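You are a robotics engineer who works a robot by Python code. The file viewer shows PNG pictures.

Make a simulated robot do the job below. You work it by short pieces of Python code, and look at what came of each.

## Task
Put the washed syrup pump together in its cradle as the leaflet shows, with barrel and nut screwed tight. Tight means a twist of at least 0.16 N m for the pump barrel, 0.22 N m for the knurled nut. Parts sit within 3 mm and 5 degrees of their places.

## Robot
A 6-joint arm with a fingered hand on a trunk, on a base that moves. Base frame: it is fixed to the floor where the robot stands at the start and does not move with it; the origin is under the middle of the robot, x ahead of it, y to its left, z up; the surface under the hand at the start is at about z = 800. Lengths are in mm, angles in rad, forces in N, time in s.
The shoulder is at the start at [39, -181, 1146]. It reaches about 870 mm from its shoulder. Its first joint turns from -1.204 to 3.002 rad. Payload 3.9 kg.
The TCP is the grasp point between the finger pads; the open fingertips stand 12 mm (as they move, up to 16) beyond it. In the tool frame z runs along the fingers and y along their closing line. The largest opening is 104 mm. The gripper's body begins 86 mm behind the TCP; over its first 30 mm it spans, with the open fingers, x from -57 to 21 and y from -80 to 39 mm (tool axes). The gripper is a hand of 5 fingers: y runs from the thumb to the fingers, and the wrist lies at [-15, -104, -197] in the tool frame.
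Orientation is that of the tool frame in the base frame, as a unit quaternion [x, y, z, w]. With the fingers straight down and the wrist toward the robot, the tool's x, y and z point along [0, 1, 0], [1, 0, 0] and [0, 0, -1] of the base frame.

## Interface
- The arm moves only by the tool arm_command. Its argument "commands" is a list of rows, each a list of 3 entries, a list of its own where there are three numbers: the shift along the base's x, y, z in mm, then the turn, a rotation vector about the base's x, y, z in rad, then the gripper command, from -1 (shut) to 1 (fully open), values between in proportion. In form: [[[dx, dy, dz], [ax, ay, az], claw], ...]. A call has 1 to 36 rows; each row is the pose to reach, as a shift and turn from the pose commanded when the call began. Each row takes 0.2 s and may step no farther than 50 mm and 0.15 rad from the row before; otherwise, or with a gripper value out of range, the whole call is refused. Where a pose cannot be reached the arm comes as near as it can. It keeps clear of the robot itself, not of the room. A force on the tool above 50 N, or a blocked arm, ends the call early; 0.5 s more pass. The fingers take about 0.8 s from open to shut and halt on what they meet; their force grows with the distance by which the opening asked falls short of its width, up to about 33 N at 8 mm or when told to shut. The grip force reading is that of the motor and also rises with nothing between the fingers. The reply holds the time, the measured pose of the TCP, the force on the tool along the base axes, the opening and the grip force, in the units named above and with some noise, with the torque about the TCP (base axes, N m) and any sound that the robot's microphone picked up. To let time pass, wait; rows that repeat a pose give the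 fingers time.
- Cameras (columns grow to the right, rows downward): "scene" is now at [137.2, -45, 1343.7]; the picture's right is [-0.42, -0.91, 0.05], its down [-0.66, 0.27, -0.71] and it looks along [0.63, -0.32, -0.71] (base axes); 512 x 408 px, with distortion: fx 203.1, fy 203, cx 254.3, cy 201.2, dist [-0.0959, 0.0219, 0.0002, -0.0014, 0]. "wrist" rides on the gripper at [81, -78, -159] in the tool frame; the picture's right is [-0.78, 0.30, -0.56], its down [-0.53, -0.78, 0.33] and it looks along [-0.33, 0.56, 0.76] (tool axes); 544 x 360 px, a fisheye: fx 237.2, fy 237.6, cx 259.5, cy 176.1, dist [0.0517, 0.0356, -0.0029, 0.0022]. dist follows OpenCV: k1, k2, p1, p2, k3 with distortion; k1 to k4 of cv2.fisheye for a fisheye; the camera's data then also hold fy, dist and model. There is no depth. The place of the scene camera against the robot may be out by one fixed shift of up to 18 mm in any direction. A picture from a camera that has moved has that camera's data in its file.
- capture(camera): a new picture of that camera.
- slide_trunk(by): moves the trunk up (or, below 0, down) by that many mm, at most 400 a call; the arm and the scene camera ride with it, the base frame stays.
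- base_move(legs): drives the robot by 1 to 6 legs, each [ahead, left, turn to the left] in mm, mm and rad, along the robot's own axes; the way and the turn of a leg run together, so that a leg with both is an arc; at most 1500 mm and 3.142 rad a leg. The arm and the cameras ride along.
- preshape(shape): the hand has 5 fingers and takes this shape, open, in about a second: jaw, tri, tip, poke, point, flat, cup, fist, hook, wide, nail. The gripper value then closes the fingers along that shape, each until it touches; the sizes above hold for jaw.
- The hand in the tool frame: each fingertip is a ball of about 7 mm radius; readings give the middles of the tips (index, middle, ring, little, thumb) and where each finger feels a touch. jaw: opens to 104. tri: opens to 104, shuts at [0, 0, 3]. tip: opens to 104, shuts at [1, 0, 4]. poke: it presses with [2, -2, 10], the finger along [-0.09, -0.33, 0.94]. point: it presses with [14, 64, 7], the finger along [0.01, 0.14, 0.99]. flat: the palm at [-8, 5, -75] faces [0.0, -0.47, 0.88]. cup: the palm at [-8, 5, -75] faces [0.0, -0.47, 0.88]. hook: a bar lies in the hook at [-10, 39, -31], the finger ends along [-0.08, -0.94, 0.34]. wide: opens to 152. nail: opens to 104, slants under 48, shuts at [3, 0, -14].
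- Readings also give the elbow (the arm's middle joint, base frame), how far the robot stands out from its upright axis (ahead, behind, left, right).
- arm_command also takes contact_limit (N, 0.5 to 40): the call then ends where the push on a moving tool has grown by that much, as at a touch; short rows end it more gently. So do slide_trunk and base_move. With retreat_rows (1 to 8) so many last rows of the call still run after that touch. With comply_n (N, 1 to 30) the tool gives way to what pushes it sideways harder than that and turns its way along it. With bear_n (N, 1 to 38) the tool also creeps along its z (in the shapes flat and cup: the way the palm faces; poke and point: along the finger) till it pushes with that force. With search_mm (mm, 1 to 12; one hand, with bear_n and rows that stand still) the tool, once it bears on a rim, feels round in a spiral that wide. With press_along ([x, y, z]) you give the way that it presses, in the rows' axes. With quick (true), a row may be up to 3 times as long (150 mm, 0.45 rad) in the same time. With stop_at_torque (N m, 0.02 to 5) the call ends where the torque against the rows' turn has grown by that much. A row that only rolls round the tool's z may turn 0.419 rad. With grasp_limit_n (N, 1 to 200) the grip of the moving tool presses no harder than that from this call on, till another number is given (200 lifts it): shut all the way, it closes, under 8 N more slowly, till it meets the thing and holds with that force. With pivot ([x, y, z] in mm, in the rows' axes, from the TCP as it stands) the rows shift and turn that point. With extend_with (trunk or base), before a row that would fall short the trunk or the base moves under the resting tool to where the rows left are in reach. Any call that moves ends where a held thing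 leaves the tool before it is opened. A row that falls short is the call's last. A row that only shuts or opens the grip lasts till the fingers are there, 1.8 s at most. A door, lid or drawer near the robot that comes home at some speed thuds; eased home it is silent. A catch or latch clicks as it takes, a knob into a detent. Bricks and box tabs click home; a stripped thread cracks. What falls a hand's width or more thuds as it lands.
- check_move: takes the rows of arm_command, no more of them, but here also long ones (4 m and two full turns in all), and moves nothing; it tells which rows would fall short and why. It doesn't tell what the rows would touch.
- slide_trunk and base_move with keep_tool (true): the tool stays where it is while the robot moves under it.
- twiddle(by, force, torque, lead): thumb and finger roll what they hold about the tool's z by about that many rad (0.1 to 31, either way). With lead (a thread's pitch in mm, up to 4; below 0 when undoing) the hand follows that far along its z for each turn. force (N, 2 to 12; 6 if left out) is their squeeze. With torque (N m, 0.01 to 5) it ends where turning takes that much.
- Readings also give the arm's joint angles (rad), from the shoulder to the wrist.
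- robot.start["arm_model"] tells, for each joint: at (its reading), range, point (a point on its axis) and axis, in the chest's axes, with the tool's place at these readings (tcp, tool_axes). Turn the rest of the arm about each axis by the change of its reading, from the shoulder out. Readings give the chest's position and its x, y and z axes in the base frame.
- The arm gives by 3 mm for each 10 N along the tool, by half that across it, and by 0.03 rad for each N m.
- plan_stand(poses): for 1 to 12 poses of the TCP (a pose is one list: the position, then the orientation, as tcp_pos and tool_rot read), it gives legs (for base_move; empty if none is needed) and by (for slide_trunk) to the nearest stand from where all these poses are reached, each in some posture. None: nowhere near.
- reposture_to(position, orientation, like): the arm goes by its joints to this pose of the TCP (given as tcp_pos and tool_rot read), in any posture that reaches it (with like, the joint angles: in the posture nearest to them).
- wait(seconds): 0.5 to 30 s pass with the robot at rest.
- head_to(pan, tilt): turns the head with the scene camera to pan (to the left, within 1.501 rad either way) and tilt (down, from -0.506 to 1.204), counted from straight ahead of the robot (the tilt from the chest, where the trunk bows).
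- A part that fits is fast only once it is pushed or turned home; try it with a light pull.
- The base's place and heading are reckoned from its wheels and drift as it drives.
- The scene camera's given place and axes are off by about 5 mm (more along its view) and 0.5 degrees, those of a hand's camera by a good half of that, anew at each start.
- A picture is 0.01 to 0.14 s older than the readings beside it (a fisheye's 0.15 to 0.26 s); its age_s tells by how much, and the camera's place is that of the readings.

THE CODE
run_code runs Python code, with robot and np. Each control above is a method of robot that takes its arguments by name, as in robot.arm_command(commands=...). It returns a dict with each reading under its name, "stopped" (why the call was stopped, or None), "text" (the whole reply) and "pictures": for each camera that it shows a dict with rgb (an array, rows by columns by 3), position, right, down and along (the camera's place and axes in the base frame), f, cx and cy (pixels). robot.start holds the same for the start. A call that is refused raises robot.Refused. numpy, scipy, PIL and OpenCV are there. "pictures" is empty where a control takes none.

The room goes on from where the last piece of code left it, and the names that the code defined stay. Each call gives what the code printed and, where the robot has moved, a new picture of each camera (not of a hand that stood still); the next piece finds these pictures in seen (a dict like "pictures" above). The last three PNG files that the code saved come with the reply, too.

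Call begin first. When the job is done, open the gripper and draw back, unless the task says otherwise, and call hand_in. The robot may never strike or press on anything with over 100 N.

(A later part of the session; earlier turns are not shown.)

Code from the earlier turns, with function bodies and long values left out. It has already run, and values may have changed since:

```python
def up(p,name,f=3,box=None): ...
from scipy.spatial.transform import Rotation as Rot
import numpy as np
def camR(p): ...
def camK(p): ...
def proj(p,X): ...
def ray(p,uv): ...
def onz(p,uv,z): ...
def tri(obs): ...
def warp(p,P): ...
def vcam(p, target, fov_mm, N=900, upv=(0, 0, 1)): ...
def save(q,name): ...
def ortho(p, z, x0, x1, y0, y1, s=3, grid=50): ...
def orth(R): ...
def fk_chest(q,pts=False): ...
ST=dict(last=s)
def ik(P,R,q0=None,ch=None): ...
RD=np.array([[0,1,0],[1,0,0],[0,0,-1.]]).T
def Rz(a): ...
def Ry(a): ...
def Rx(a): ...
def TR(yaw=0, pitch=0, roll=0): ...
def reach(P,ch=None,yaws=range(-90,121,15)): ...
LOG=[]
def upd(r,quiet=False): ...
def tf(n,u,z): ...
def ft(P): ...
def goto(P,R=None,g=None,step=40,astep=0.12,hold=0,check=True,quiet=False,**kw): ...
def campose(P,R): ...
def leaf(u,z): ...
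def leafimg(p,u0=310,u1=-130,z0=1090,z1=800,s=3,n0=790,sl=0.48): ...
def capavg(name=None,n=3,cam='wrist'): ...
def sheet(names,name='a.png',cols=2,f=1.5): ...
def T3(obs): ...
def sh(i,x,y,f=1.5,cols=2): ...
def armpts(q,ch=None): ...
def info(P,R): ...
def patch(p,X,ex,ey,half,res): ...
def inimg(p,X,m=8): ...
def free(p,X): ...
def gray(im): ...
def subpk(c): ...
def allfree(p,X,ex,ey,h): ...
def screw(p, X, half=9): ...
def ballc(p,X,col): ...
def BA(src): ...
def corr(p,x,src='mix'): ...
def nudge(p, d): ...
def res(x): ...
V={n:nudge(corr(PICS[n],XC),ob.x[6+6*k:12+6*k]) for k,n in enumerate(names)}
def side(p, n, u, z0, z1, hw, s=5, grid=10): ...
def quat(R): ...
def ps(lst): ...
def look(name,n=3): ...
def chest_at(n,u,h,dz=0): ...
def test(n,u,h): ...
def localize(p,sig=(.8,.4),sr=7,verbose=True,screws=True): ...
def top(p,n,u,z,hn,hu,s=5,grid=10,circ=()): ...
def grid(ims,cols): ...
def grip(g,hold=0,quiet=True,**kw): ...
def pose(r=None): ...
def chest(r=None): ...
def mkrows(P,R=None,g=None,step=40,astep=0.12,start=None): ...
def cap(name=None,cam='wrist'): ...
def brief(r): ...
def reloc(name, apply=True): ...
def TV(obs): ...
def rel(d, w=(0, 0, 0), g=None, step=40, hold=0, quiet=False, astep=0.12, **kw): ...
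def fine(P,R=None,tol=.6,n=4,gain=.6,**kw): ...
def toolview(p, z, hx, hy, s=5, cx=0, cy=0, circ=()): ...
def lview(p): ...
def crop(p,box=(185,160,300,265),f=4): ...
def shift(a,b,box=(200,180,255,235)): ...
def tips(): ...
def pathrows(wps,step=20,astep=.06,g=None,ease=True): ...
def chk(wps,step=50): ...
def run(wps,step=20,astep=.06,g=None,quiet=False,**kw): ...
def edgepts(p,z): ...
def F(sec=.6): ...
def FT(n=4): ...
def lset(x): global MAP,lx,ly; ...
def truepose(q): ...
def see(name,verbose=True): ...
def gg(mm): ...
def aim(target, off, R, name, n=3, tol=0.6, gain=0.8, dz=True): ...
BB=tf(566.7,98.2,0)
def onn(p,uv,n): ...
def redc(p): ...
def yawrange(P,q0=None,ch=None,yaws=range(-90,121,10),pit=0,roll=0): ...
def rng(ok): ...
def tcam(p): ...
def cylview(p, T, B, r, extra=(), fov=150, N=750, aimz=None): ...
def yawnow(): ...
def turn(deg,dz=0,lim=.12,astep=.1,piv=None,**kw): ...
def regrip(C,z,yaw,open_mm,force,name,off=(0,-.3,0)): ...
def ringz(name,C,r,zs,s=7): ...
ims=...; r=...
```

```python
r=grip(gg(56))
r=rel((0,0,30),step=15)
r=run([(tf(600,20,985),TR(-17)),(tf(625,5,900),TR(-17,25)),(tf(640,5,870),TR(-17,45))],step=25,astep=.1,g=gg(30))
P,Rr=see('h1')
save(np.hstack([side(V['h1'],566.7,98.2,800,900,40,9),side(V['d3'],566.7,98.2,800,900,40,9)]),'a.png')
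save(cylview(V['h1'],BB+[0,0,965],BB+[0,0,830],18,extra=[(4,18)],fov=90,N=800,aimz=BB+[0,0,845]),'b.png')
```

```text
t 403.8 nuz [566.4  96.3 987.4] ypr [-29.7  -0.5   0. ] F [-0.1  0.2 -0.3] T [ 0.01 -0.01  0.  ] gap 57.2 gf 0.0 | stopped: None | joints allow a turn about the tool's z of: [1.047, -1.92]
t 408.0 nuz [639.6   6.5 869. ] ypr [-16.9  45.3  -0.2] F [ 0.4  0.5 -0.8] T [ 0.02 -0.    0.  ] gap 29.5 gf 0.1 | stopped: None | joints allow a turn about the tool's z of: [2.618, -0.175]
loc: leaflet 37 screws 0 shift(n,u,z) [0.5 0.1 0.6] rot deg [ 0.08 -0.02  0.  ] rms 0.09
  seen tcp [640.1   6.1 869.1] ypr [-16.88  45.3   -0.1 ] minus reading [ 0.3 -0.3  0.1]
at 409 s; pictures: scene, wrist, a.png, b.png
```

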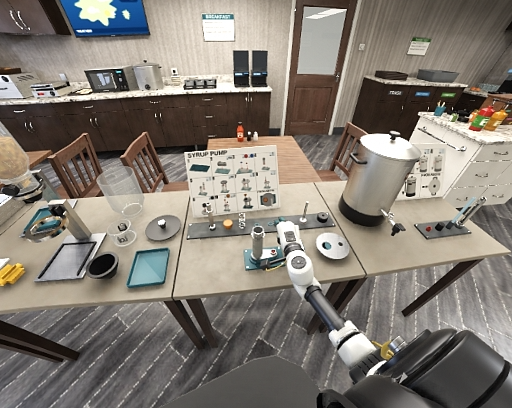

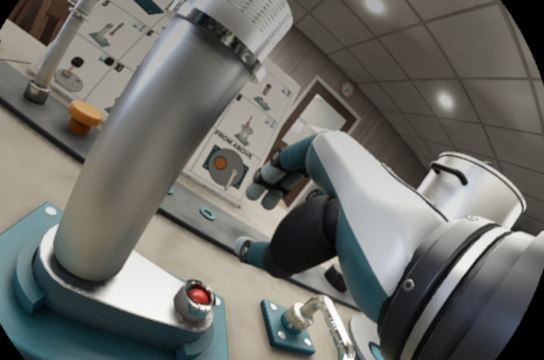

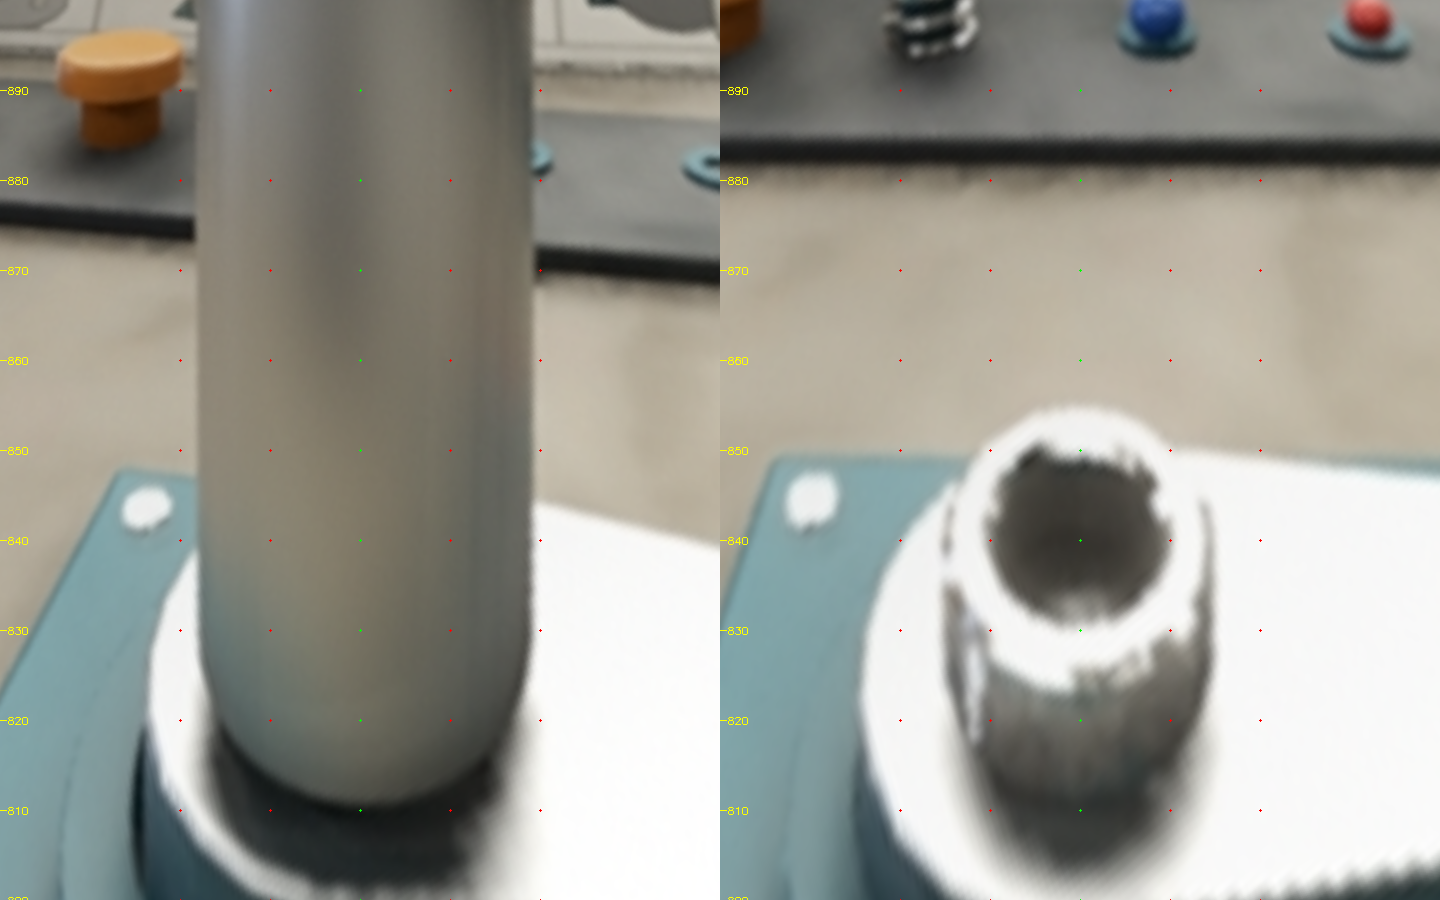

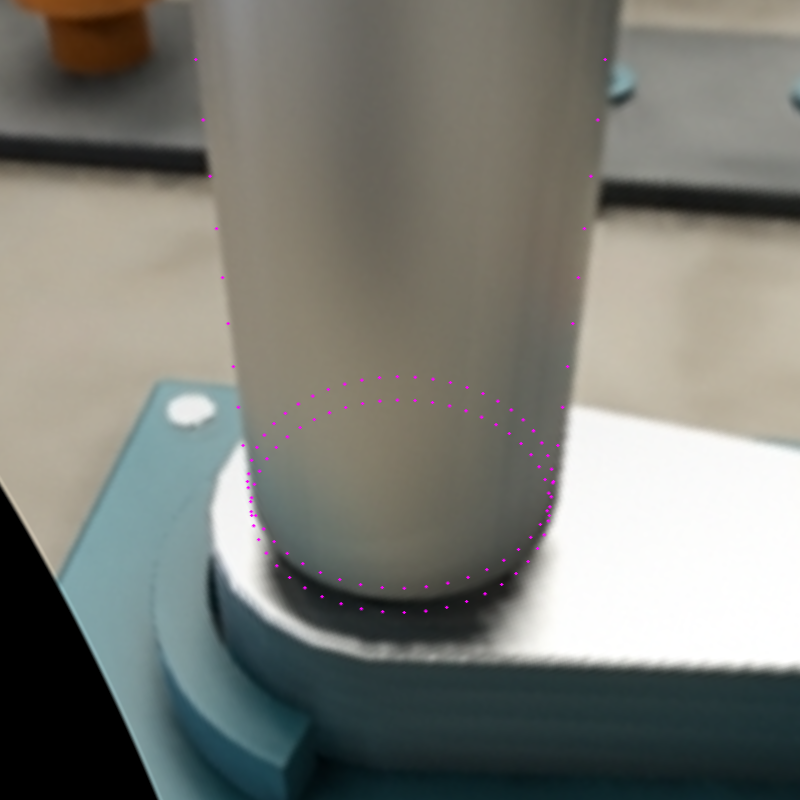

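```python
r=run([(tf(625,5,900),TR(-17,25)),(tf(605,15,995),TR(-17)),(tf(566.7,97.8,992),TR(20))],step=25,astep=.1)
r=grip(gg(54)); r=goto(tf(566.7,97.8,975),TR(68),hold=1)
BB=tf(566.7,97.8,0)
def stroke(C,z,name,force=16,open_mm=50,lim=.11,y0=70,n=4,d=-25,dz=-.25,piv=(-.2,-.2,0)):
    r=regrip(C,z,y0,open_mm,force,name)
    if not r: return 'fail'
    for k in range(n):
        f=ft(ST['last'].get('mean force',[0,0,0]))
        # give way to side load
        sh_=np.clip(f[:2]*.25,-.8,.8)
        kw=dict(pivot=(ST['oR'].T@pose()[1]@np.asarray(piv,float)).tolist())
        r=rel((sh_[0],sh_[1],dz if f[2]<3 else 0),(0,0,d),astep=.09,stop_at_torque=lim,quiet=True,**kw)
        f,t=FT(2)
        print(f'yaw {yawnow():.1f}',ft(pose()[0]).round(1),'F',f,'T',t,'Tend',r['torque'][2],'gap',r['finger_gap'],'|',r['stopped'],[k for k in r if k not in LOG[0] and k not in ('pictures','touch','mean force','joints allow a turn about the tool\'s z of')])
        if r['stopped'] or t[2]>lim: return 'torque'
    return None
for st in (16,17,18):
    res_=stroke(BB,957,f'g{st}')
    if res_: break
```

```text
t 412.5 nuz [568.5  97.9 994.4] ypr [19.8  0.   0.2] F [-0.3  0.   0.6] T [0.   0.03 0.01] gap 29.5 gf 0.1 | stopped: None | joints allow a turn about the tool's z of: [1.92, -1.047]
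t 416.0 nuz [565.6  98.3 976. ] ypr [68.3  0.1  0. ] F [-0.5 -0.4  0.5] T [0.03 0.02 0.  ] gap 54.5 gf 0.0 | stopped: None | joints allow a turn about the tool's z of: [1.92, -0.175]
  aim err [-0.2 -0.4  1. ] rot [-0.07  0.22  0.31] seen-reading [ 0.4  0.7 -0.3]
t 421.3 nuz [566.3  97.5 956. ] ypr [69.7  0.1 -0.3] F [-0.6 -1.3 -0.9] T [0.01 0.03 0.02] gap 28.7 gf 16.2 | stopped: None | mean force: [-0.24, -0.26, 0.11] ; touch: [[7.0, 16.8, 4.6], [-8.0, 16.4, 3.5], -, -, [0.0, -17.7, 2.8]] ; joints allow a turn about the tool's z of: [1.92, -0.175]
yaw 45.0 [566.7  98.1 956. ] F [-0.85 -1.1   0.08] T [0.    0.    0.045] Tend 0.03 gap 28.7 | None []
yaw 19.8 [566.2  97.9 956.4] F [ 0.92  2.32 -0.13] T [ 0.006 -0.051  0.005] Tend 0.0 gap 27.9 | None []
yaw -4.9 [566.8  98.  956.2] F [2.2  1.3  2.07] T [ 0.    -0.084  0.02 ] Tend 0.07 gap 27.8 | None []
yaw -29.9 [566.4  98.  956.1] F [1.21 0.98 0.29] T [ 0.017 -0.037  0.04 ] Tend 0.03 gap 27.5 | None []
  aim err [-2.9 -0.3  1.7] rot [-0.23  0.    0.06] seen-reading [ 1.3  0.6 -0.5]
  aim err [-0.  -0.2  0.5] rot [-0.21 -0.02  0.16] seen-reading [ 1.  -0.2 -0.7]
t 440.0 nuz [565.6  98.9 957.1] ypr [69.7  0.2 -0.1] F [-0.4  2.4  0.2] T [ 0.04 -0.01  0.  ] gap 26.6 gf 15.8 | stopped: None | mean force: [0.17, 1.83, 0.07] ; touch: [[6.9, 15.3, 3.7], [-7.4, 16.5, 4.3], -, -, [-0.1, -18.1, 2.1]] ; joints allow a turn about the tool's z of: [1.92, -0.175]
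yaw 45.1 [567.4  98.  957. ] F [ 0.42  2.69 -0.28] T [ 0.076 -0.008  0.045] Tend 0.04 gap 26.7 | None []
yaw 20.0 [565.9  97.5 956.5] F [1.37 2.37 0.02] T [ 0.075 -0.071  0.035] Tend 0.05 gap 26.8 | None []
yaw -5.3 [566.5  97.6 956.4] F [1.46 2.81 1.79] T [ 0.021 -0.051  0.035] Tend 0.0 gap 26.6 | None []
yaw -29.9 [568.1  99.7 957.6] F [ 1.85 -0.42  1.62] T [-0.006 -0.081  0.055] Tend 0.03 gap 26.4 | None []
  aim err [ 0.8 -1.6  0.9] rot [-0.05 -0.12 -0.12] seen-reading [1.  0.6 0.3]
  aim err [0.6 0.6 0.8] rot [-0.06 -0.11 -0.07] seen-reading [ 1.8  1.1 -0.5]
  aim err [-0.7  0.2  0.3] rot [-0.03 -0.1  -0.08] seen-reading [ 0.9  0.3 -0.9]
t 459.7 nuz [566.4  97.8 957.3] ypr [70.1  0.1  0.1] F [-0.3  1.  -0.3] T [ 0.07  0.   -0.01] gap 28.0 gf 15.6 | stopped: None | mean force: [-0.47, 1.32, 0.18] ; touch: [[6.5, 15.7, 4.2], [-8.2, 17.2, 3.4], -, -, [-0.7, -18.0, 3.3]] ; joints allow a turn about the tool's z of: [1.92, -0.175]
yaw 44.6 [565.9  97.6 956.1] F [-0.22  2.78  0.42] T [ 0.061 -0.012  0.035] Tend 0.04 gap 27.5 | None []
yaw 20.0 [566.7  97.4 956.5] F [0.96 2.05 0.02] T [ 0.039 -0.04  -0.005] Tend 0.03 gap 27.5 | None []
yaw -4.9 [567.2  97.5 956.5] F [ 1.16  1.61 -0.02] T [ 0.021 -0.051  0.035] Tend 0.07 gap 27.5 | None []
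yaw -30.1 [568.3  99.  957.4] F [ 1.27 -1.09 -0.14] T [ 0.012 -0.038  0.03 ] Tend 0.02 gap 27.3 | None []
at 469 s; pictures: scene, wrist
```

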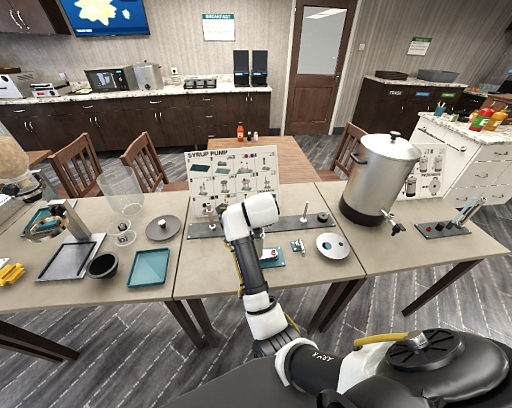

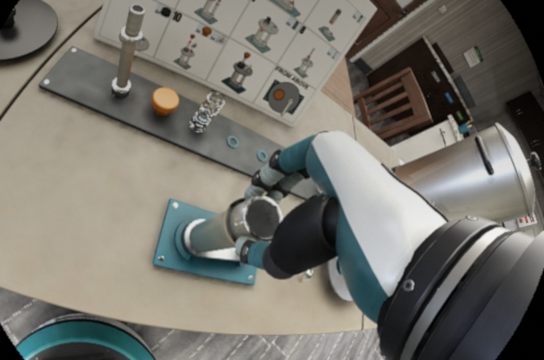

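```python
for st in (19,20,21):
    res_=stroke(BB,956,f'g{st}')
    if res_: break
ims=[]
for n in ('g13','g16','g18',f'g{st}'): ims+=ringz(n,BB,18,(968.5,967,965.5))
save(grid(ims,3),'a.png')
```

```text
aim err [-0.6 -1.   1.5] rot [-0.01  0.19 -0.21] seen-reading [-0.1  1.5 -0.1]
  aim err [ 0.2 -0.5  1.7] rot [ 0.07  0.21 -0.13] seen-reading [ 0.8  0.1 -0.8]
  aim err [-0.   0.2 -1. ] rot [-0.1  -0.44 -0.14] seen-reading [0.  0.8 0.4]
t 479.4 nuz [564.9  97.7 957.7] ypr [70.1  0.   0.5] F [-1.1  1.9 -0.4] T [0. 0. 0.] gap 27.4 gf 15.7 | stopped: None | mean force: [-0.36, 2.01, 0.16] ; touch: [[7.3, 15.3, 4.8], [-7.5, 16.5, 3.5], -, -, [-1.6, -18.8, 3.3]] ; joints allow a turn about the tool's z of: [1.92, -0.175]
yaw 44.9 [566.4  98.4 957.4] F [-0.43  3.06 -0.1 ] T [0.024 0.008 0.035] Tend 0.03 gap 27.3 | None []
yaw 19.8 [565.5  99.6 956.9] F [0.95 3.59 1.12] T [ 0.039 -0.04   0.035] Tend 0.02 gap 26.6 | None []
yaw -5.3 [566.3 100.2 956.8] F [1.36 3.08 1.97] T [ 0.036 -0.046  0.025] Tend 0.03 gap 26.4 | None []
yaw -29.8 [566.  100.1 957.6] F [1.95 0.36 1.92] T [-0.023 -0.044  0.03 ] Tend 0.08 gap 26.3 | None []
  aim err [-1.3 -1.1 -0.2] rot [-0.   -0.26  0.09] seen-reading [ 0.1 -0.2 -0.8]
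  aim err [-0.3 -0.7  0.2] rot [-0.02 -0.21  0.13] seen-reading [ 0.9  0.9 -0.4]
  aim err [-0.1  0.9  0.6] rot [0.01 0.18 0.12] seen-reading [ 1.1  1.  -0.2]
t 499.4 nuz [565.7  96.2 955.7] ypr [69.9 -0.1 -0.2] F [ 0.1 -0.3 -0.1] T [ 0.05 -0.    0.03] gap 29.5 gf 11.0 | stopped: None | mean force: [-0.03, 0.23, 0.02] ; touch: [[6.5, 17.1, 4.3], [-6.6, 18.4, 4.2], -, -, [-0.9, -17.1, 2.9]] ; joints allow a turn about the tool's z of: [1.92, -0.175]
yaw 45.2 [566.5  96.9 955.4] F [-1.22  0.18  0.52] T [0.024 0.008 0.04 ] Tend 0.01 gap 29.0 | None []
yaw 20.0 [567.   96.8 955.3] F [-0.02  3.04 -0.02] T [ 0.044 -0.023  0.025] Tend 0.03 gap 30.0 | None []
yaw -4.8 [565.8  99.1 954.6] F [1.17 2.75 0.97] T [ 0.028 -0.007  0.045] Tend 0.08 gap 29.2 | None []
yaw -30.0 [567.1  98.1 955.7] F [-0.27  3.32  1.35] T [ 0.012 -0.038  0.025] Tend 0.02 gap 29.2 | None []
  aim err [-0.5 -1.8  0.1] rot [-0.45  0.06  0.17] seen-reading [ 0.8  2.2 -0. ]
  aim err [-0.5  0.3 -0.4] rot [ 0.02 -0.12 -0.3 ] seen-reading [-0.9  0.1  0.6]
t 518.2 nuz [568.   98.  955.7] ypr [70.3 -0.   0.1] F [-0.4  2.  -0.4] T [ 0.05 -0.02  0.04] gap 30.5 gf 10.8 | stopped: None | mean force: [0.07, 0.8, 0.14] ; touch: [[6.9, 15.4, 3.7], [-8.3, 16.6, 4.1], -, -, [-0.3, -18.0, 2.2]] ; joints allow a turn about the tool's z of: [1.92, -0.175]
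yaw 45.1 [567.3  98.2 956.3] F [ 0.58  0.75 -0.1 ] T [-0.022  0.004  0.035] Tend 0.0 gap 29.7 | None []
yaw 20.1 [567.7  98.6 956.2] F [0.14 2.33 0.03] T [ 0.017 -0.005  0.005] Tend 0.06 gap 29.5 | None []
yaw -4.8 [566.5  99.3 955.6] F [1.47 0.09 1.9 ] T [ 0.013 -0.007  0.03 ] Tend 0.06 gap 29.7 | None []
yaw -29.6 [566.6  98.3 955.8] F [0.93 2.05 1.07] T [-0.018 -0.011 -0.03 ] Tend 0.05 gap 28.5 | None []
at 528 s; pictures: scene, wrist, a.png
```

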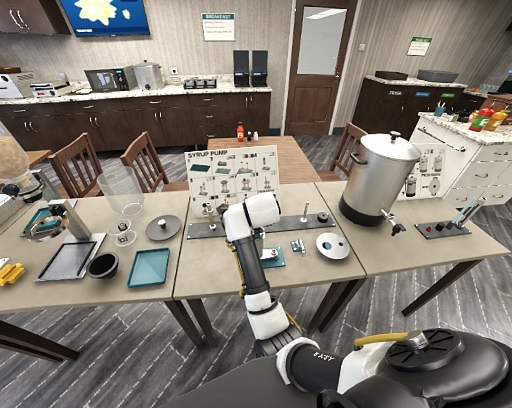

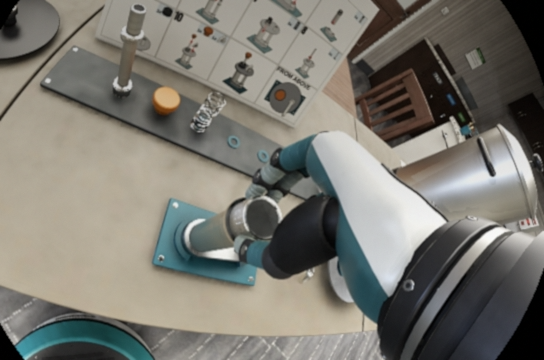

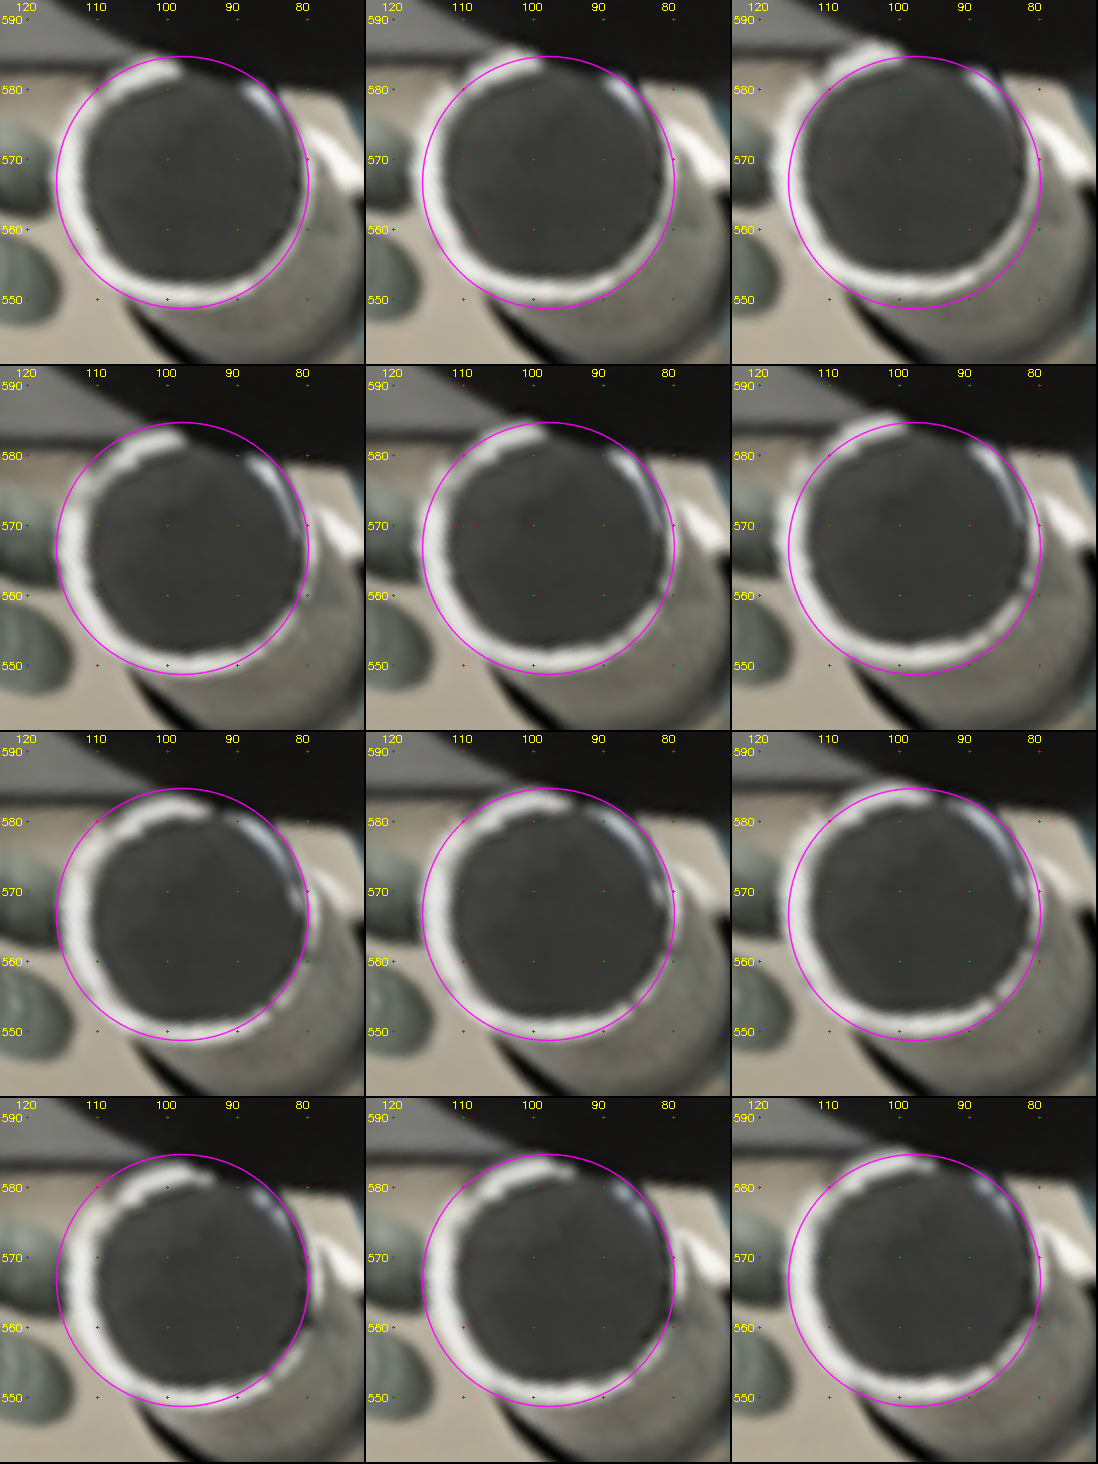

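```python
for st in (22,23,24,25):
    res_=stroke(BB,955.5,f'g{st}')
    if res_: break
ims=[]
for n in ('g22',f'g{st}'): ims+=ringz(n,BB,18,(967,965.5,964))
save(grid(ims,3),'a.png')
```

```text
aim err [-0.8  0.1 -0.2] rot [-0.17 -0.14  0.5 ] seen-reading [0.8 1.4 0.3]
  aim err [-0.3 -0.4 -0.5] rot [-0.17  0.26 -0.  ] seen-reading [ 1.1  0.7 -0.3]
t 537.7 nuz [565.7  97.7 956.1] ypr [70.   0.2 -0.3] F [-1.6 -0.4  0.8] T [-0.03  0.01 -0.03] gap 29.6 gf 11.0 | stopped: None | mean force: [-0.89, -0.59, 0.6] ; touch: [[6.4, 15.7, 3.4], [-8.7, 17.0, 4.6], -, -, [-1.1, -18.9, 2.3]] ; joints allow a turn about the tool's z of: [1.92, -0.175]
yaw 45.1 [565.3  97.7 956. ] F [-0.75  2.09  1.4 ] T [0.035 0.006 0.05 ] Tend 0.07 gap 30.1 | None []
yaw 20.0 [565.2  98.  956.3] F [1.08 1.91 0.19] T [ 0.012 -0.038  0.04 ] Tend 0.04 gap 29.6 | None []
yaw -4.8 [566.2  99.  956.1] F [1.47 1.41 1.67] T [ 0.02  -0.015  0.01 ] Tend -0.01 gap 29.3 | None []
yaw -18.7 [568.1  98.8 956.5] F [ 0.87  1.51 -0.19] T [ 0.014 -0.027  0.13 ] Tend 0.13 gap 28.6 | stopped in row 4: the torque grew by the amount asked; the commanded pose is now the measured one ['stopped in row 4']
at 547 s; pictures: scene, wrist, a.png
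```

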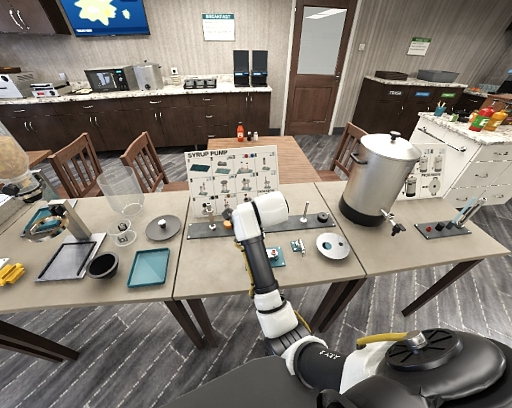

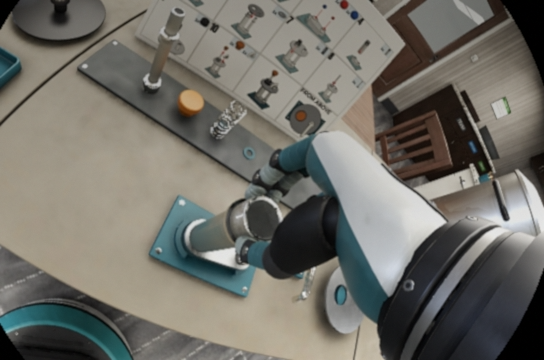

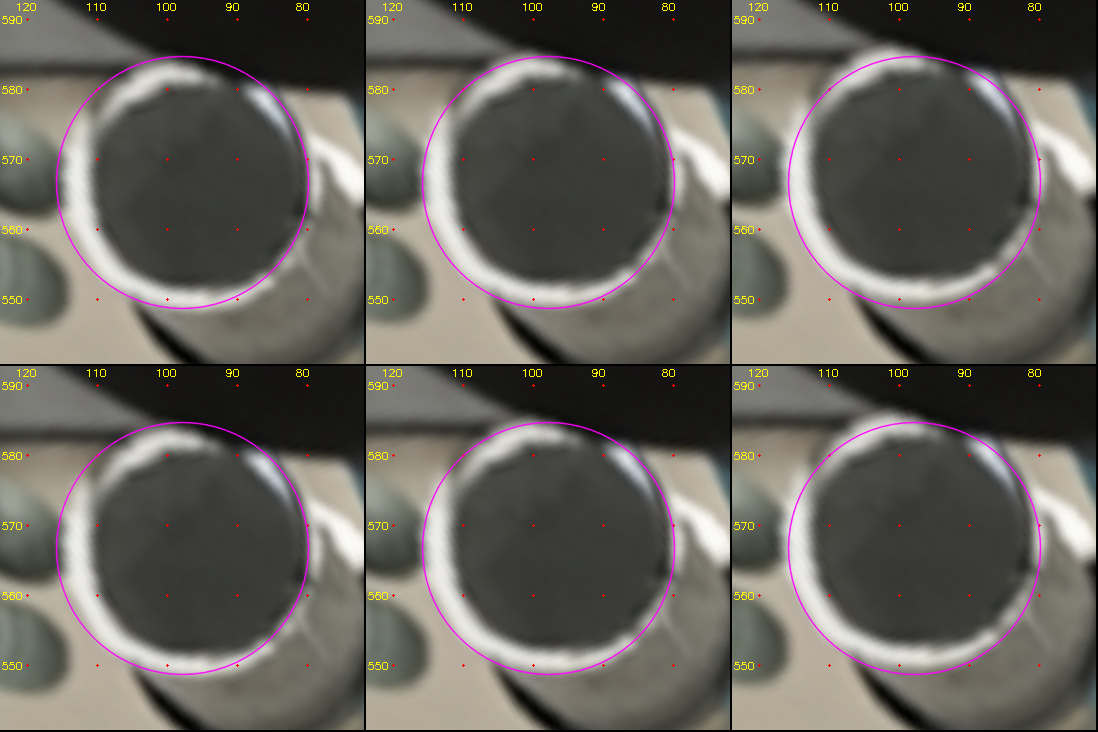

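```python
def tighten(target,maxdeg=60,step=3,piv=(-.2,-.2,0)):
    tot=0
    while tot<maxdeg:
        f=ft(ST['last'].get('mean force',[0,0,0])); sh_=np.clip(f[:2]*.12,-.4,.4)
        r=rel((sh_[0],sh_[1],0),(0,0,-step),quiet=True,hold=1,pivot=(ST['oR'].T@pose()[1]@np.asarray(piv,float)).tolist()); tot+=step
        f,t=FT(4)
        snd=[(k,v) for k,v in r.items() if k not in LOG[0] and k not in ('pictures','touch','mean force','joints allow a turn about the tool\'s z of')]
        print(f'yaw {yawnow():.1f} F',f,'Tz',t[2],'gap',r['finger_gap'],'gf',r['gripper_force'],snd)
        if r['stopped'] or t[2]>=target: return t[2]
    return t[2]
r=regrip(BB,955,45,50,24,'g26'); r=grip(-1,hold=4); print(FT(4)); tips()
tq=tighten(.235)
P,Rr=see('g27')
```

```text
aim err [ 0.  -1.5  1.6] rot [ 0.1   0.07 -0.22] seen-reading [ 0.5  0.5 -0.6]
  aim err [-0.2 -0.9  0.3] rot [ 0.07  0.05 -0.2 ] seen-reading [1.8 1.1 0.5]
  aim err [ 0.8 -0.3 -0.1] rot [ 0.08  0.03 -0.19] seen-reading [ 1.5  0.8 -1.4]
t 556.7 nuz [564.5  97.5 956.4] ypr [44.8 -0.   0. ] F [0.1 1.7 0.5] T [0.04 0.02 0.04] gap 26.8 gf 24.1 | stopped: None | mean force: [0.08, 2.33, 0.01] ; touch: [[5.7, 17.8, 3.9], [-8.2, 18.1, 4.3], -, -, [0.3, -16.2, 2.7]] ; joints allow a turn about the tool's z of: [1.571, -0.698]
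(array([-0.87,  1.96,  0.11]), array([0.01 , 0.001, 0.055]))
   tips [ 9.  19.9  3.5] [-10.   22.    4.2] [  0.  -21.1   3.2] gap 26.2 gf 24.2
yaw 42.1 F [-0.95  0.93 -0.1 ] Tz 0.097 gap 25.4 gf 23.7 []
yaw 39.2 F [-0.58  2.73 -0.04] Tz 0.175 gap 25.2 gf 23.7 []
yaw 36.3 F [-0.67  2.57 -0.09] Tz 0.22 gap 25.2 gf 23.6 []
yaw 33.2 F [-0.83  3.11  0.09] Tz 0.245 gap 25.4 gf 23.8 []
loc: leaflet 72 screws 4 shift(n,u,z) [ 1.3  1.1 -0.3] rot deg [ 0.07  0.01 -0.05] rms 0.09
  seen tcp [566.7  99.  955.7] ypr [33.21  0.36  0.06] minus reading [ 0.7  0.8 -1.1]
at 571 s; pictures: scene, wrist
```

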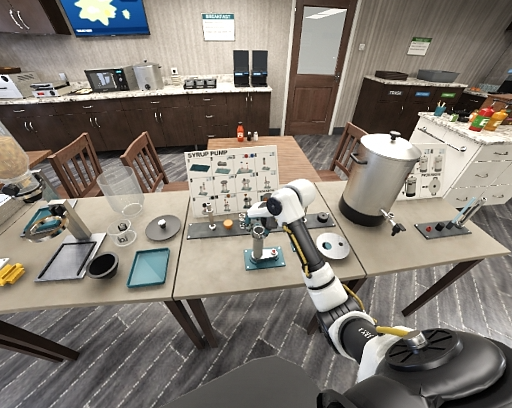

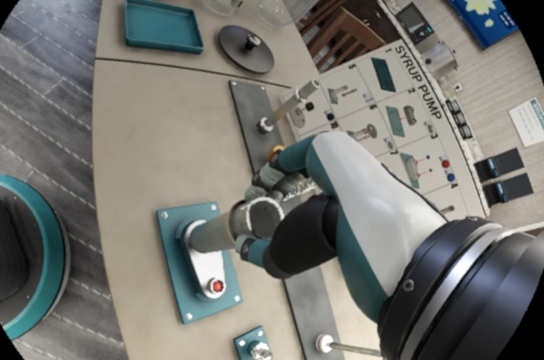

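```python
r=grip(gg(54),quiet=False); r=rel((0,0,40),step=15,hold=1)
P,Rr=see('h2')
R=TR(-5)
r=run([(tf(650,200,1005),TR(10)),(tf(737,271,995),R)],step=30,astep=.1,g=gg(36))
P,Rr=see('h3')
save(grid([top(V[n],737,271,953,20,20,9,circ=[(737,271,8.5)]) for n in ('v1','v2','v7','v15','g1','g12','h2','h3')],4),'a.png')
save(np.hstack([side(V[n],737,271,800,970,22,6) for n in ('v14','d3','v10','e7','v15','g1')]),'b.png')
```

```text
t 572.1 nuz [566.2  97.3 957.3] ypr [32.8  0.4  0.1] F [-0.1  0.1  0.1] T [-0.   -0.02  0.03] gap 54.9 gf 0.1 | stopped: None | mean force: [0.25, 1.17, -0.13] ; joints allow a turn about the tool's z of: [1.222, -0.873]
t 573.1 nuz [566.9  97.1 995.8] ypr [32.8  0.5 -0.1] F [ 0.3 -0.   1. ] T [-0.01  0.03  0.  ] gap 54.9 gf 0.1 | stopped: None | joints allow a turn about the tool's z of: [2.094, -0.873]
loc: leaflet 57 screws 4 shift(n,u,z) [-0.1  0.3  0. ] rot deg [-0.   -0.1  -0.04] rms 0.09
  seen tcp [566.3  97.3 995.5] ypr [32.85  0.45 -0.06] minus reading [-0.5  0.1  0.2]
t 576.2 nuz [736.  273.1 996. ] ypr [-4.8 -0.5 -0. ] F [-0.6 -0.1 -0.1] T [-0.01  0.02  0.  ] gap 36.9 gf 0.0 | stopped: None | joints allow a turn about the tool's z of: [0.873, -0.873]
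loc: leaflet 36 screws 0 shift(n,u,z) [ 0.6 -0.2 -0.2] rot deg [-0.09 -0.    0.05] rms 0.09
  seen tcp [736.  271.9 995.6] ypr [-4.61 -0.21 -0.13] minus reading [ 0.  -0.9 -0. ]
at 577 s; pictures: scene, wrist, a.png, b.png
```

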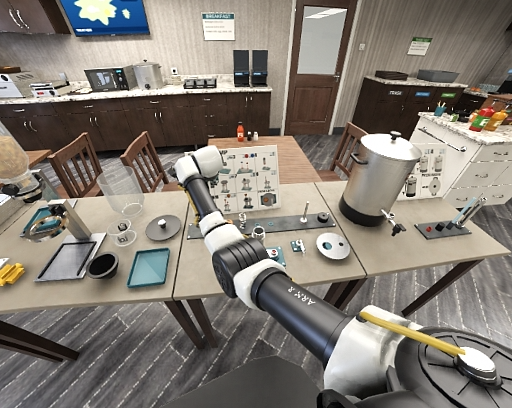

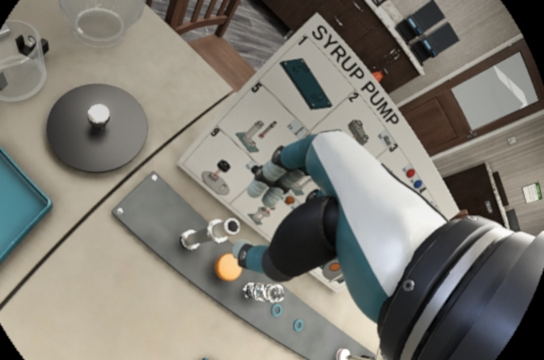

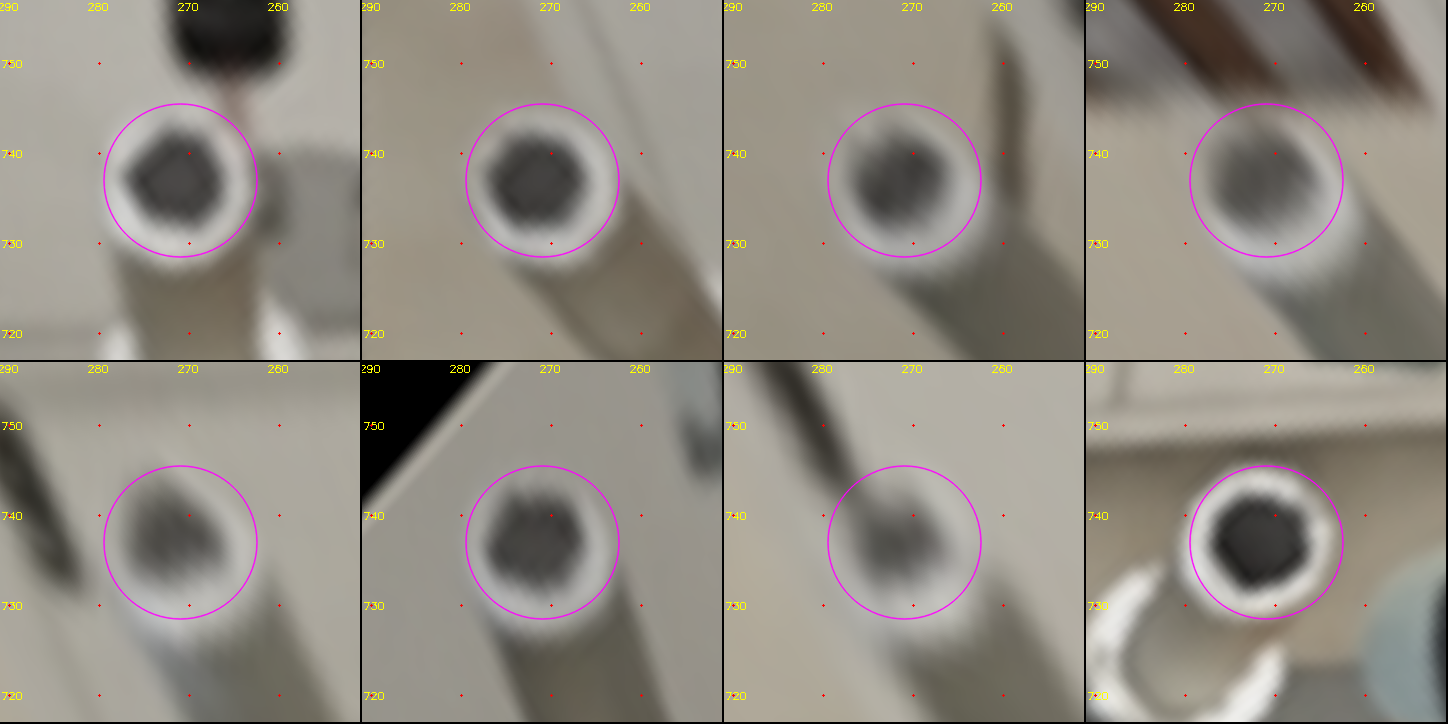

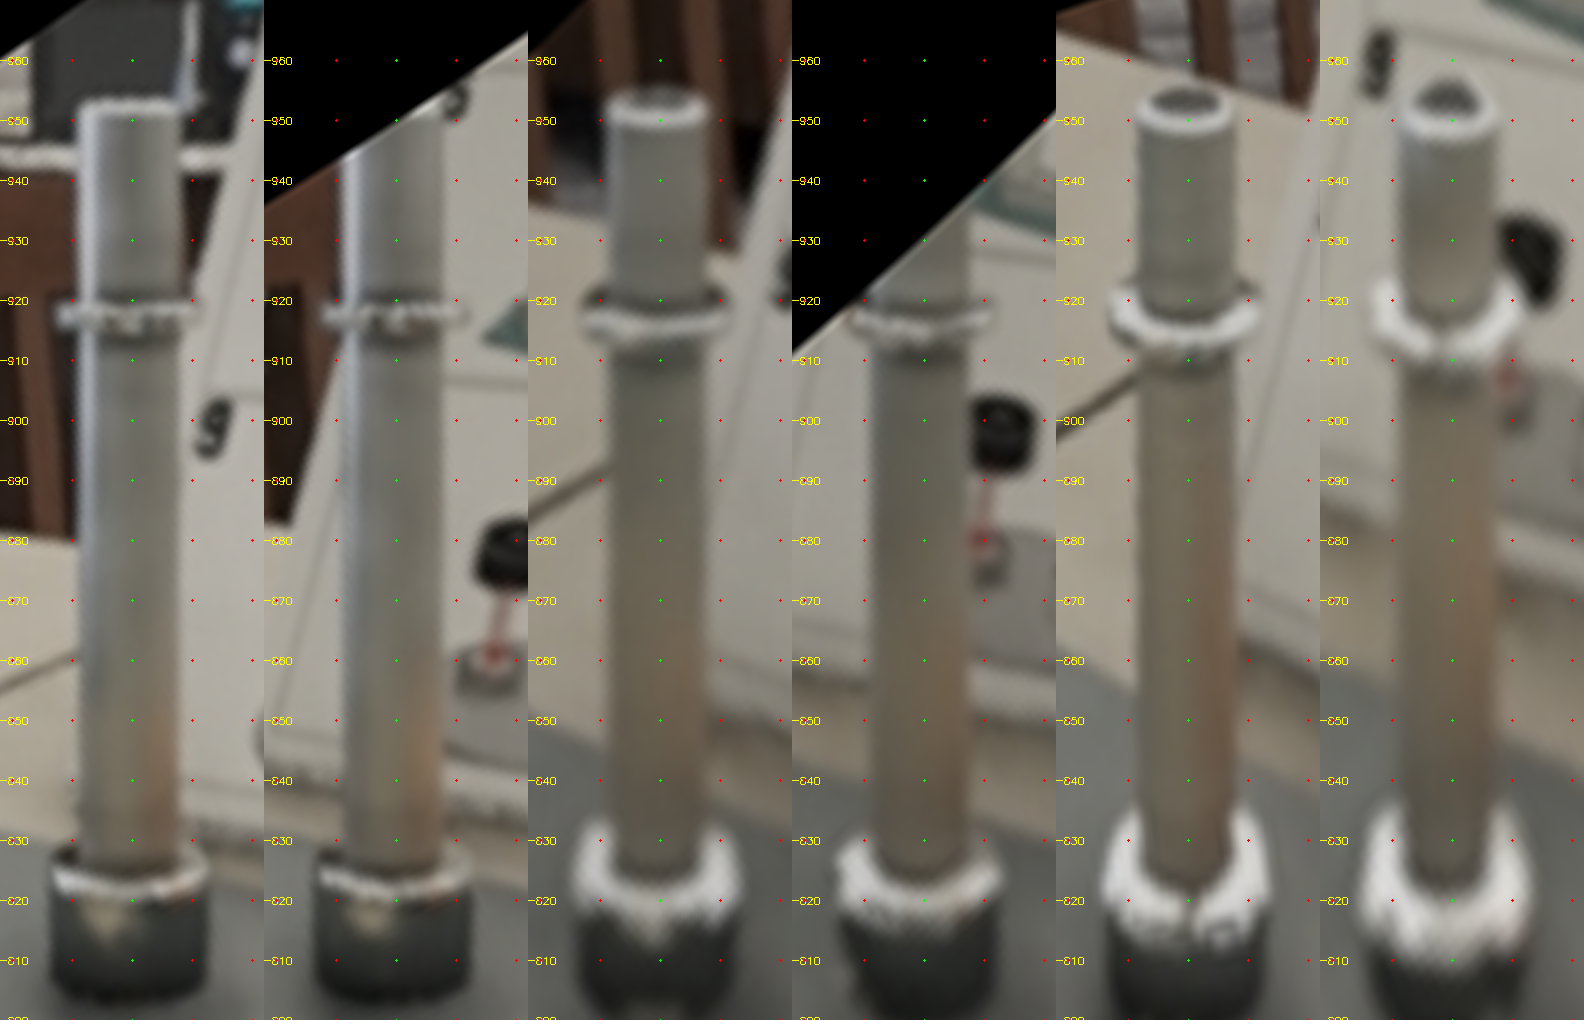

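```python
TUB=tf(736.8,271.7,0); offc=np.array([0,0.3,0.])
r=goto(TUB+[0,0,968]-R@offc,R,step=12,hold=1)
P,Rr=aim(TUB+[0,0,967],offc,R,'h4')
r=rel((0,0,-31),step=6,contact_limit=2.5)
P,Rr=aim(TUB+[0,0,936],offc,R,'h5',n=2)
r=grip(gg(23),hold=1,grasp_limit_n=4)
r=grip(-1,hold=3,quiet=False,grasp_limit_n=4)
r=grip(-1,hold=3,quiet=False,grasp_limit_n=12)
P,Rr=see('h6'); tips()
r=rel((0,0,6),step=2,hold=2); look('h7'); tips()
def tubeview(n,T=(0,.3,-17),B=(0,.3,128),**kw): return cylview(tcam(V[n]),T,B,8.3,extra=[(0,13),(18,13),(111,12)],fov=110,N=520,aimz=(0,0,45),**kw)
save(grid([tubeview(n) for n in ('h5','h6','h7')],3),'a.png')
```

```text
t 577.7 nuz [736.6 270.9 967.2] ypr [-5.3 -0.4  0.1] F [ 0.6  0.4 -0.2] T [ 0.    0.02 -0.01] gap 36.9 gf 0.0 | stopped: None | joints allow a turn about the tool's z of: [0.698, -0.873]
  aim err [-1.4  1.5 -0.5] rot [ 0.11 -0.22  0.12] seen-reading [ 1.3 -0.8 -0.1]
  aim err [-0.1 -0.3  0. ] rot [ 0.08 -0.25  0.11] seen-reading [1.3 0.7 0.2]
t 580.9 nuz [734.  271.7 936.6] ypr [-5.3  0.1 -0.1] F [-0.2 -0.6 -0.2] T [-0.   -0.02  0.  ] gap 36.9 gf 0.0 | stopped: None | joints allow a turn about the tool's z of: [0.698, -0.873]
  aim err [ 0.7 -0.8  0.1] rot [0.13 0.18 0.08] seen-reading [ 1.8  0.6 -0.7]
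  aim err [ 0.  -0.2 -0.3] rot [0.13 0.12 0.1 ] seen-reading [ 1.3  0.9 -0.2]
t 585.6 nuz [735.1 270.9 936.7] ypr [-5.3  0.1 -0.1] F [ 0.1 -0.2  0.2] T [ 0.    0.   -0.01] gap 9.4 gf 3.1 | stopped: None | mean force: [-0.19, -0.03, -0.05] ; touch: [[5.5, 8.0, 3.8], [-5.8, 8.4, 4.4], -, -, [0.8, -6.6, 3.3]] ; joints allow a turn about the tool's z of: [0.698, -0.873]
t 586.7 nuz [735.2 270.8 936.4] ypr [-5.3  0.1 -0.1] F [ 1.1 -0.1 -0.6] T [-0.02 -0.04  0.02] gap 9.4 gf 10.5 | stopped: None | mean force: [-0.05, 0.18, 0.39] ; touch: [[5.0, 7.6, 4.1], [-5.5, 8.2, 4.0], -, -, [-0.4, -4.7, 1.9]] ; joints allow a turn about the tool's z of: [0.698, -0.873]
loc: leaflet 58 screws 0 shift(n,u,z) [ 1.5  0.1 -0.2] rot deg [0.01 0.01 0.03] rms 0.11
  seen tcp [736.5 271.9 936.3] ypr [-5.1   0.11 -0.16] minus reading [ 1.3  1.  -0.1]
   tips [ 8.7 12.3  3.8] [-8.  11.6  4.7] [  1.1 -11.6   3.9] gap 9.4 gf 9.9
t 588.3 nuz [736.4 271.  940.7] ypr [-5.3  0.1 -0.1] F [-0.1 -0.1 -1.3] T [ 0.02 -0.02 -0.01] gap 9.0 gf 10.8 | stopped: None | mean force: [0.25, 0.04, -0.87] ; touch: [[5.4, 8.4, 4.3], [-6.2, 8.2, 4.2], -, -, [0.4, -5.9, 2.5]] ; joints allow a turn about the tool's z of: [0.698, -0.873]
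   tips [ 8.7 12.3  3.8] [-7.9 11.7  3.9] [  1.1 -11.6   3.9] gap 7.9 gf 11.4
at 589 s; pictures: scene, wrist, a.png
```

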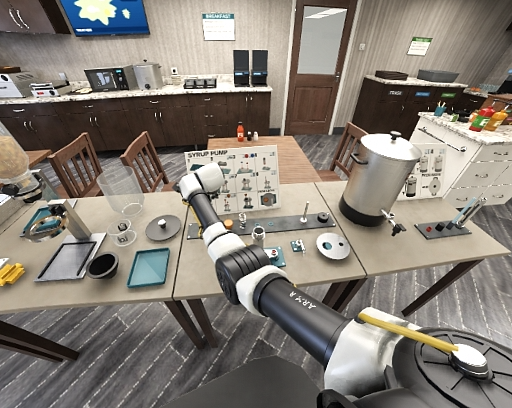

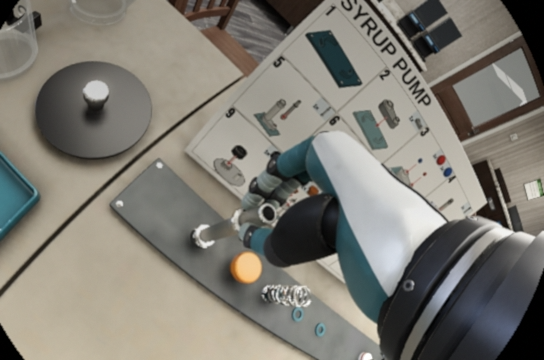

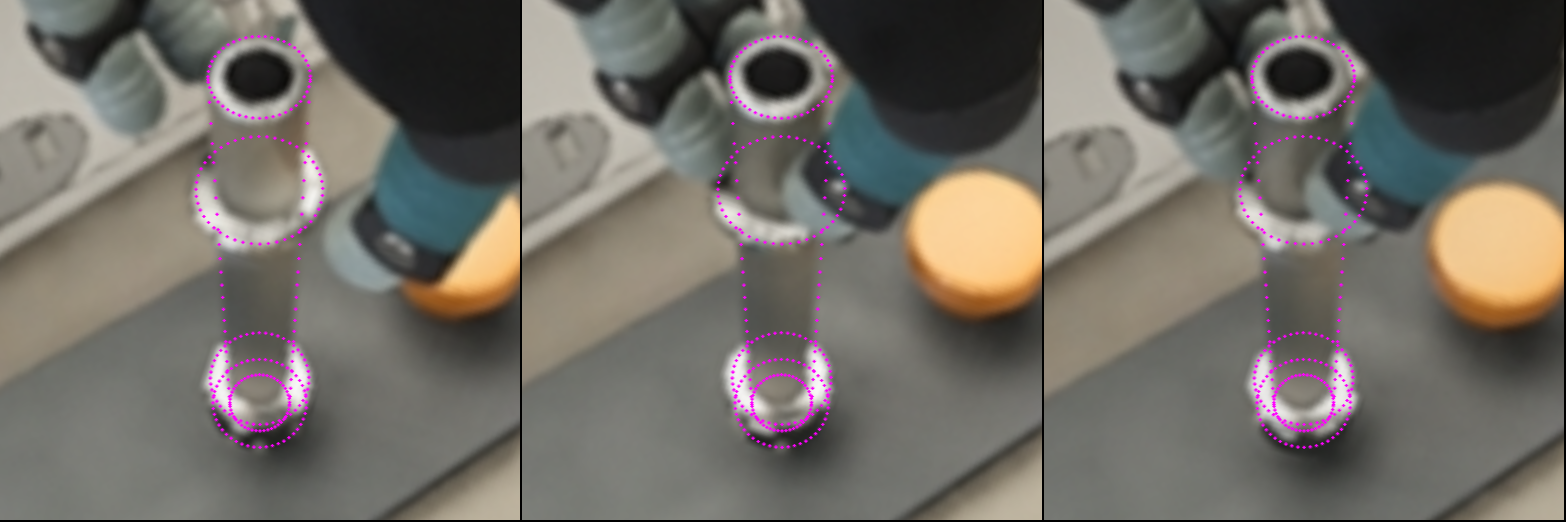

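```python
r=rel((0,0,40),step=8,contact_limit=2.5)
R=TR(0)
if not r['stopped']:
    r=run([(tf(665,255,992),R),(tf(645,100,995),R),(tf(635,38,990),R)],step=15)
    P,Rr=see('h8'); tips()
    save(cylview(tcam(V['h8']),(0.4,.6,-17),(0.3,0.5,128),8.3,extra=[(0,13),(18,13)],fov=100,N=1000,aimz=(0,0,45)),'a.png')
```

```text
t 590.8 nuz [737.2 269.7 980.8] ypr [-5.3  0.3  0. ] F [ 0.4  0.7 -1.9] T [ 0.02  0.02 -0.01] gap 9.0 gf 11.9 | stopped: None | touch: [[4.8, 8.0, 3.8], [-6.9, 8.7, 3.7], -, -, [0.2, -5.3, 2.8]] ; joints allow a turn about the tool's z of: [0.873, -0.873]
t 595.9 nuz [633.   39.5 991.3] ypr [ 0.1 -0.4  0.1] F [ 0.2  0.3 -1.6] T [0.02 0.01 0.02] gap 8.4 gf 12.0 | stopped: None | touch: [[5.0, 8.3, 2.6], [-6.1, 7.7, 4.0], -, -, [0.0, -7.0, 3.1]] ; joints allow a turn about the tool's z of: [1.745, -1.396]
loc: leaflet 95 screws 3 shift(n,u,z) [ 1.4  0.2 -0.1] rot deg [-0.03 -0.08  0.01] rms 0.12
  seen tcp [634.7  38.8 991.7] ypr [ 0.17 -0.4  -0.  ] minus reading [ 1.8  0.9 -0.4]
   tips [ 9.5 10.8  2.8] [-9.3 12.8  4. ] [ -0.3 -11.8   2.7] gap 8.4 gf 12.0
at 596 s; pictures: scene, wrist, a.png
```

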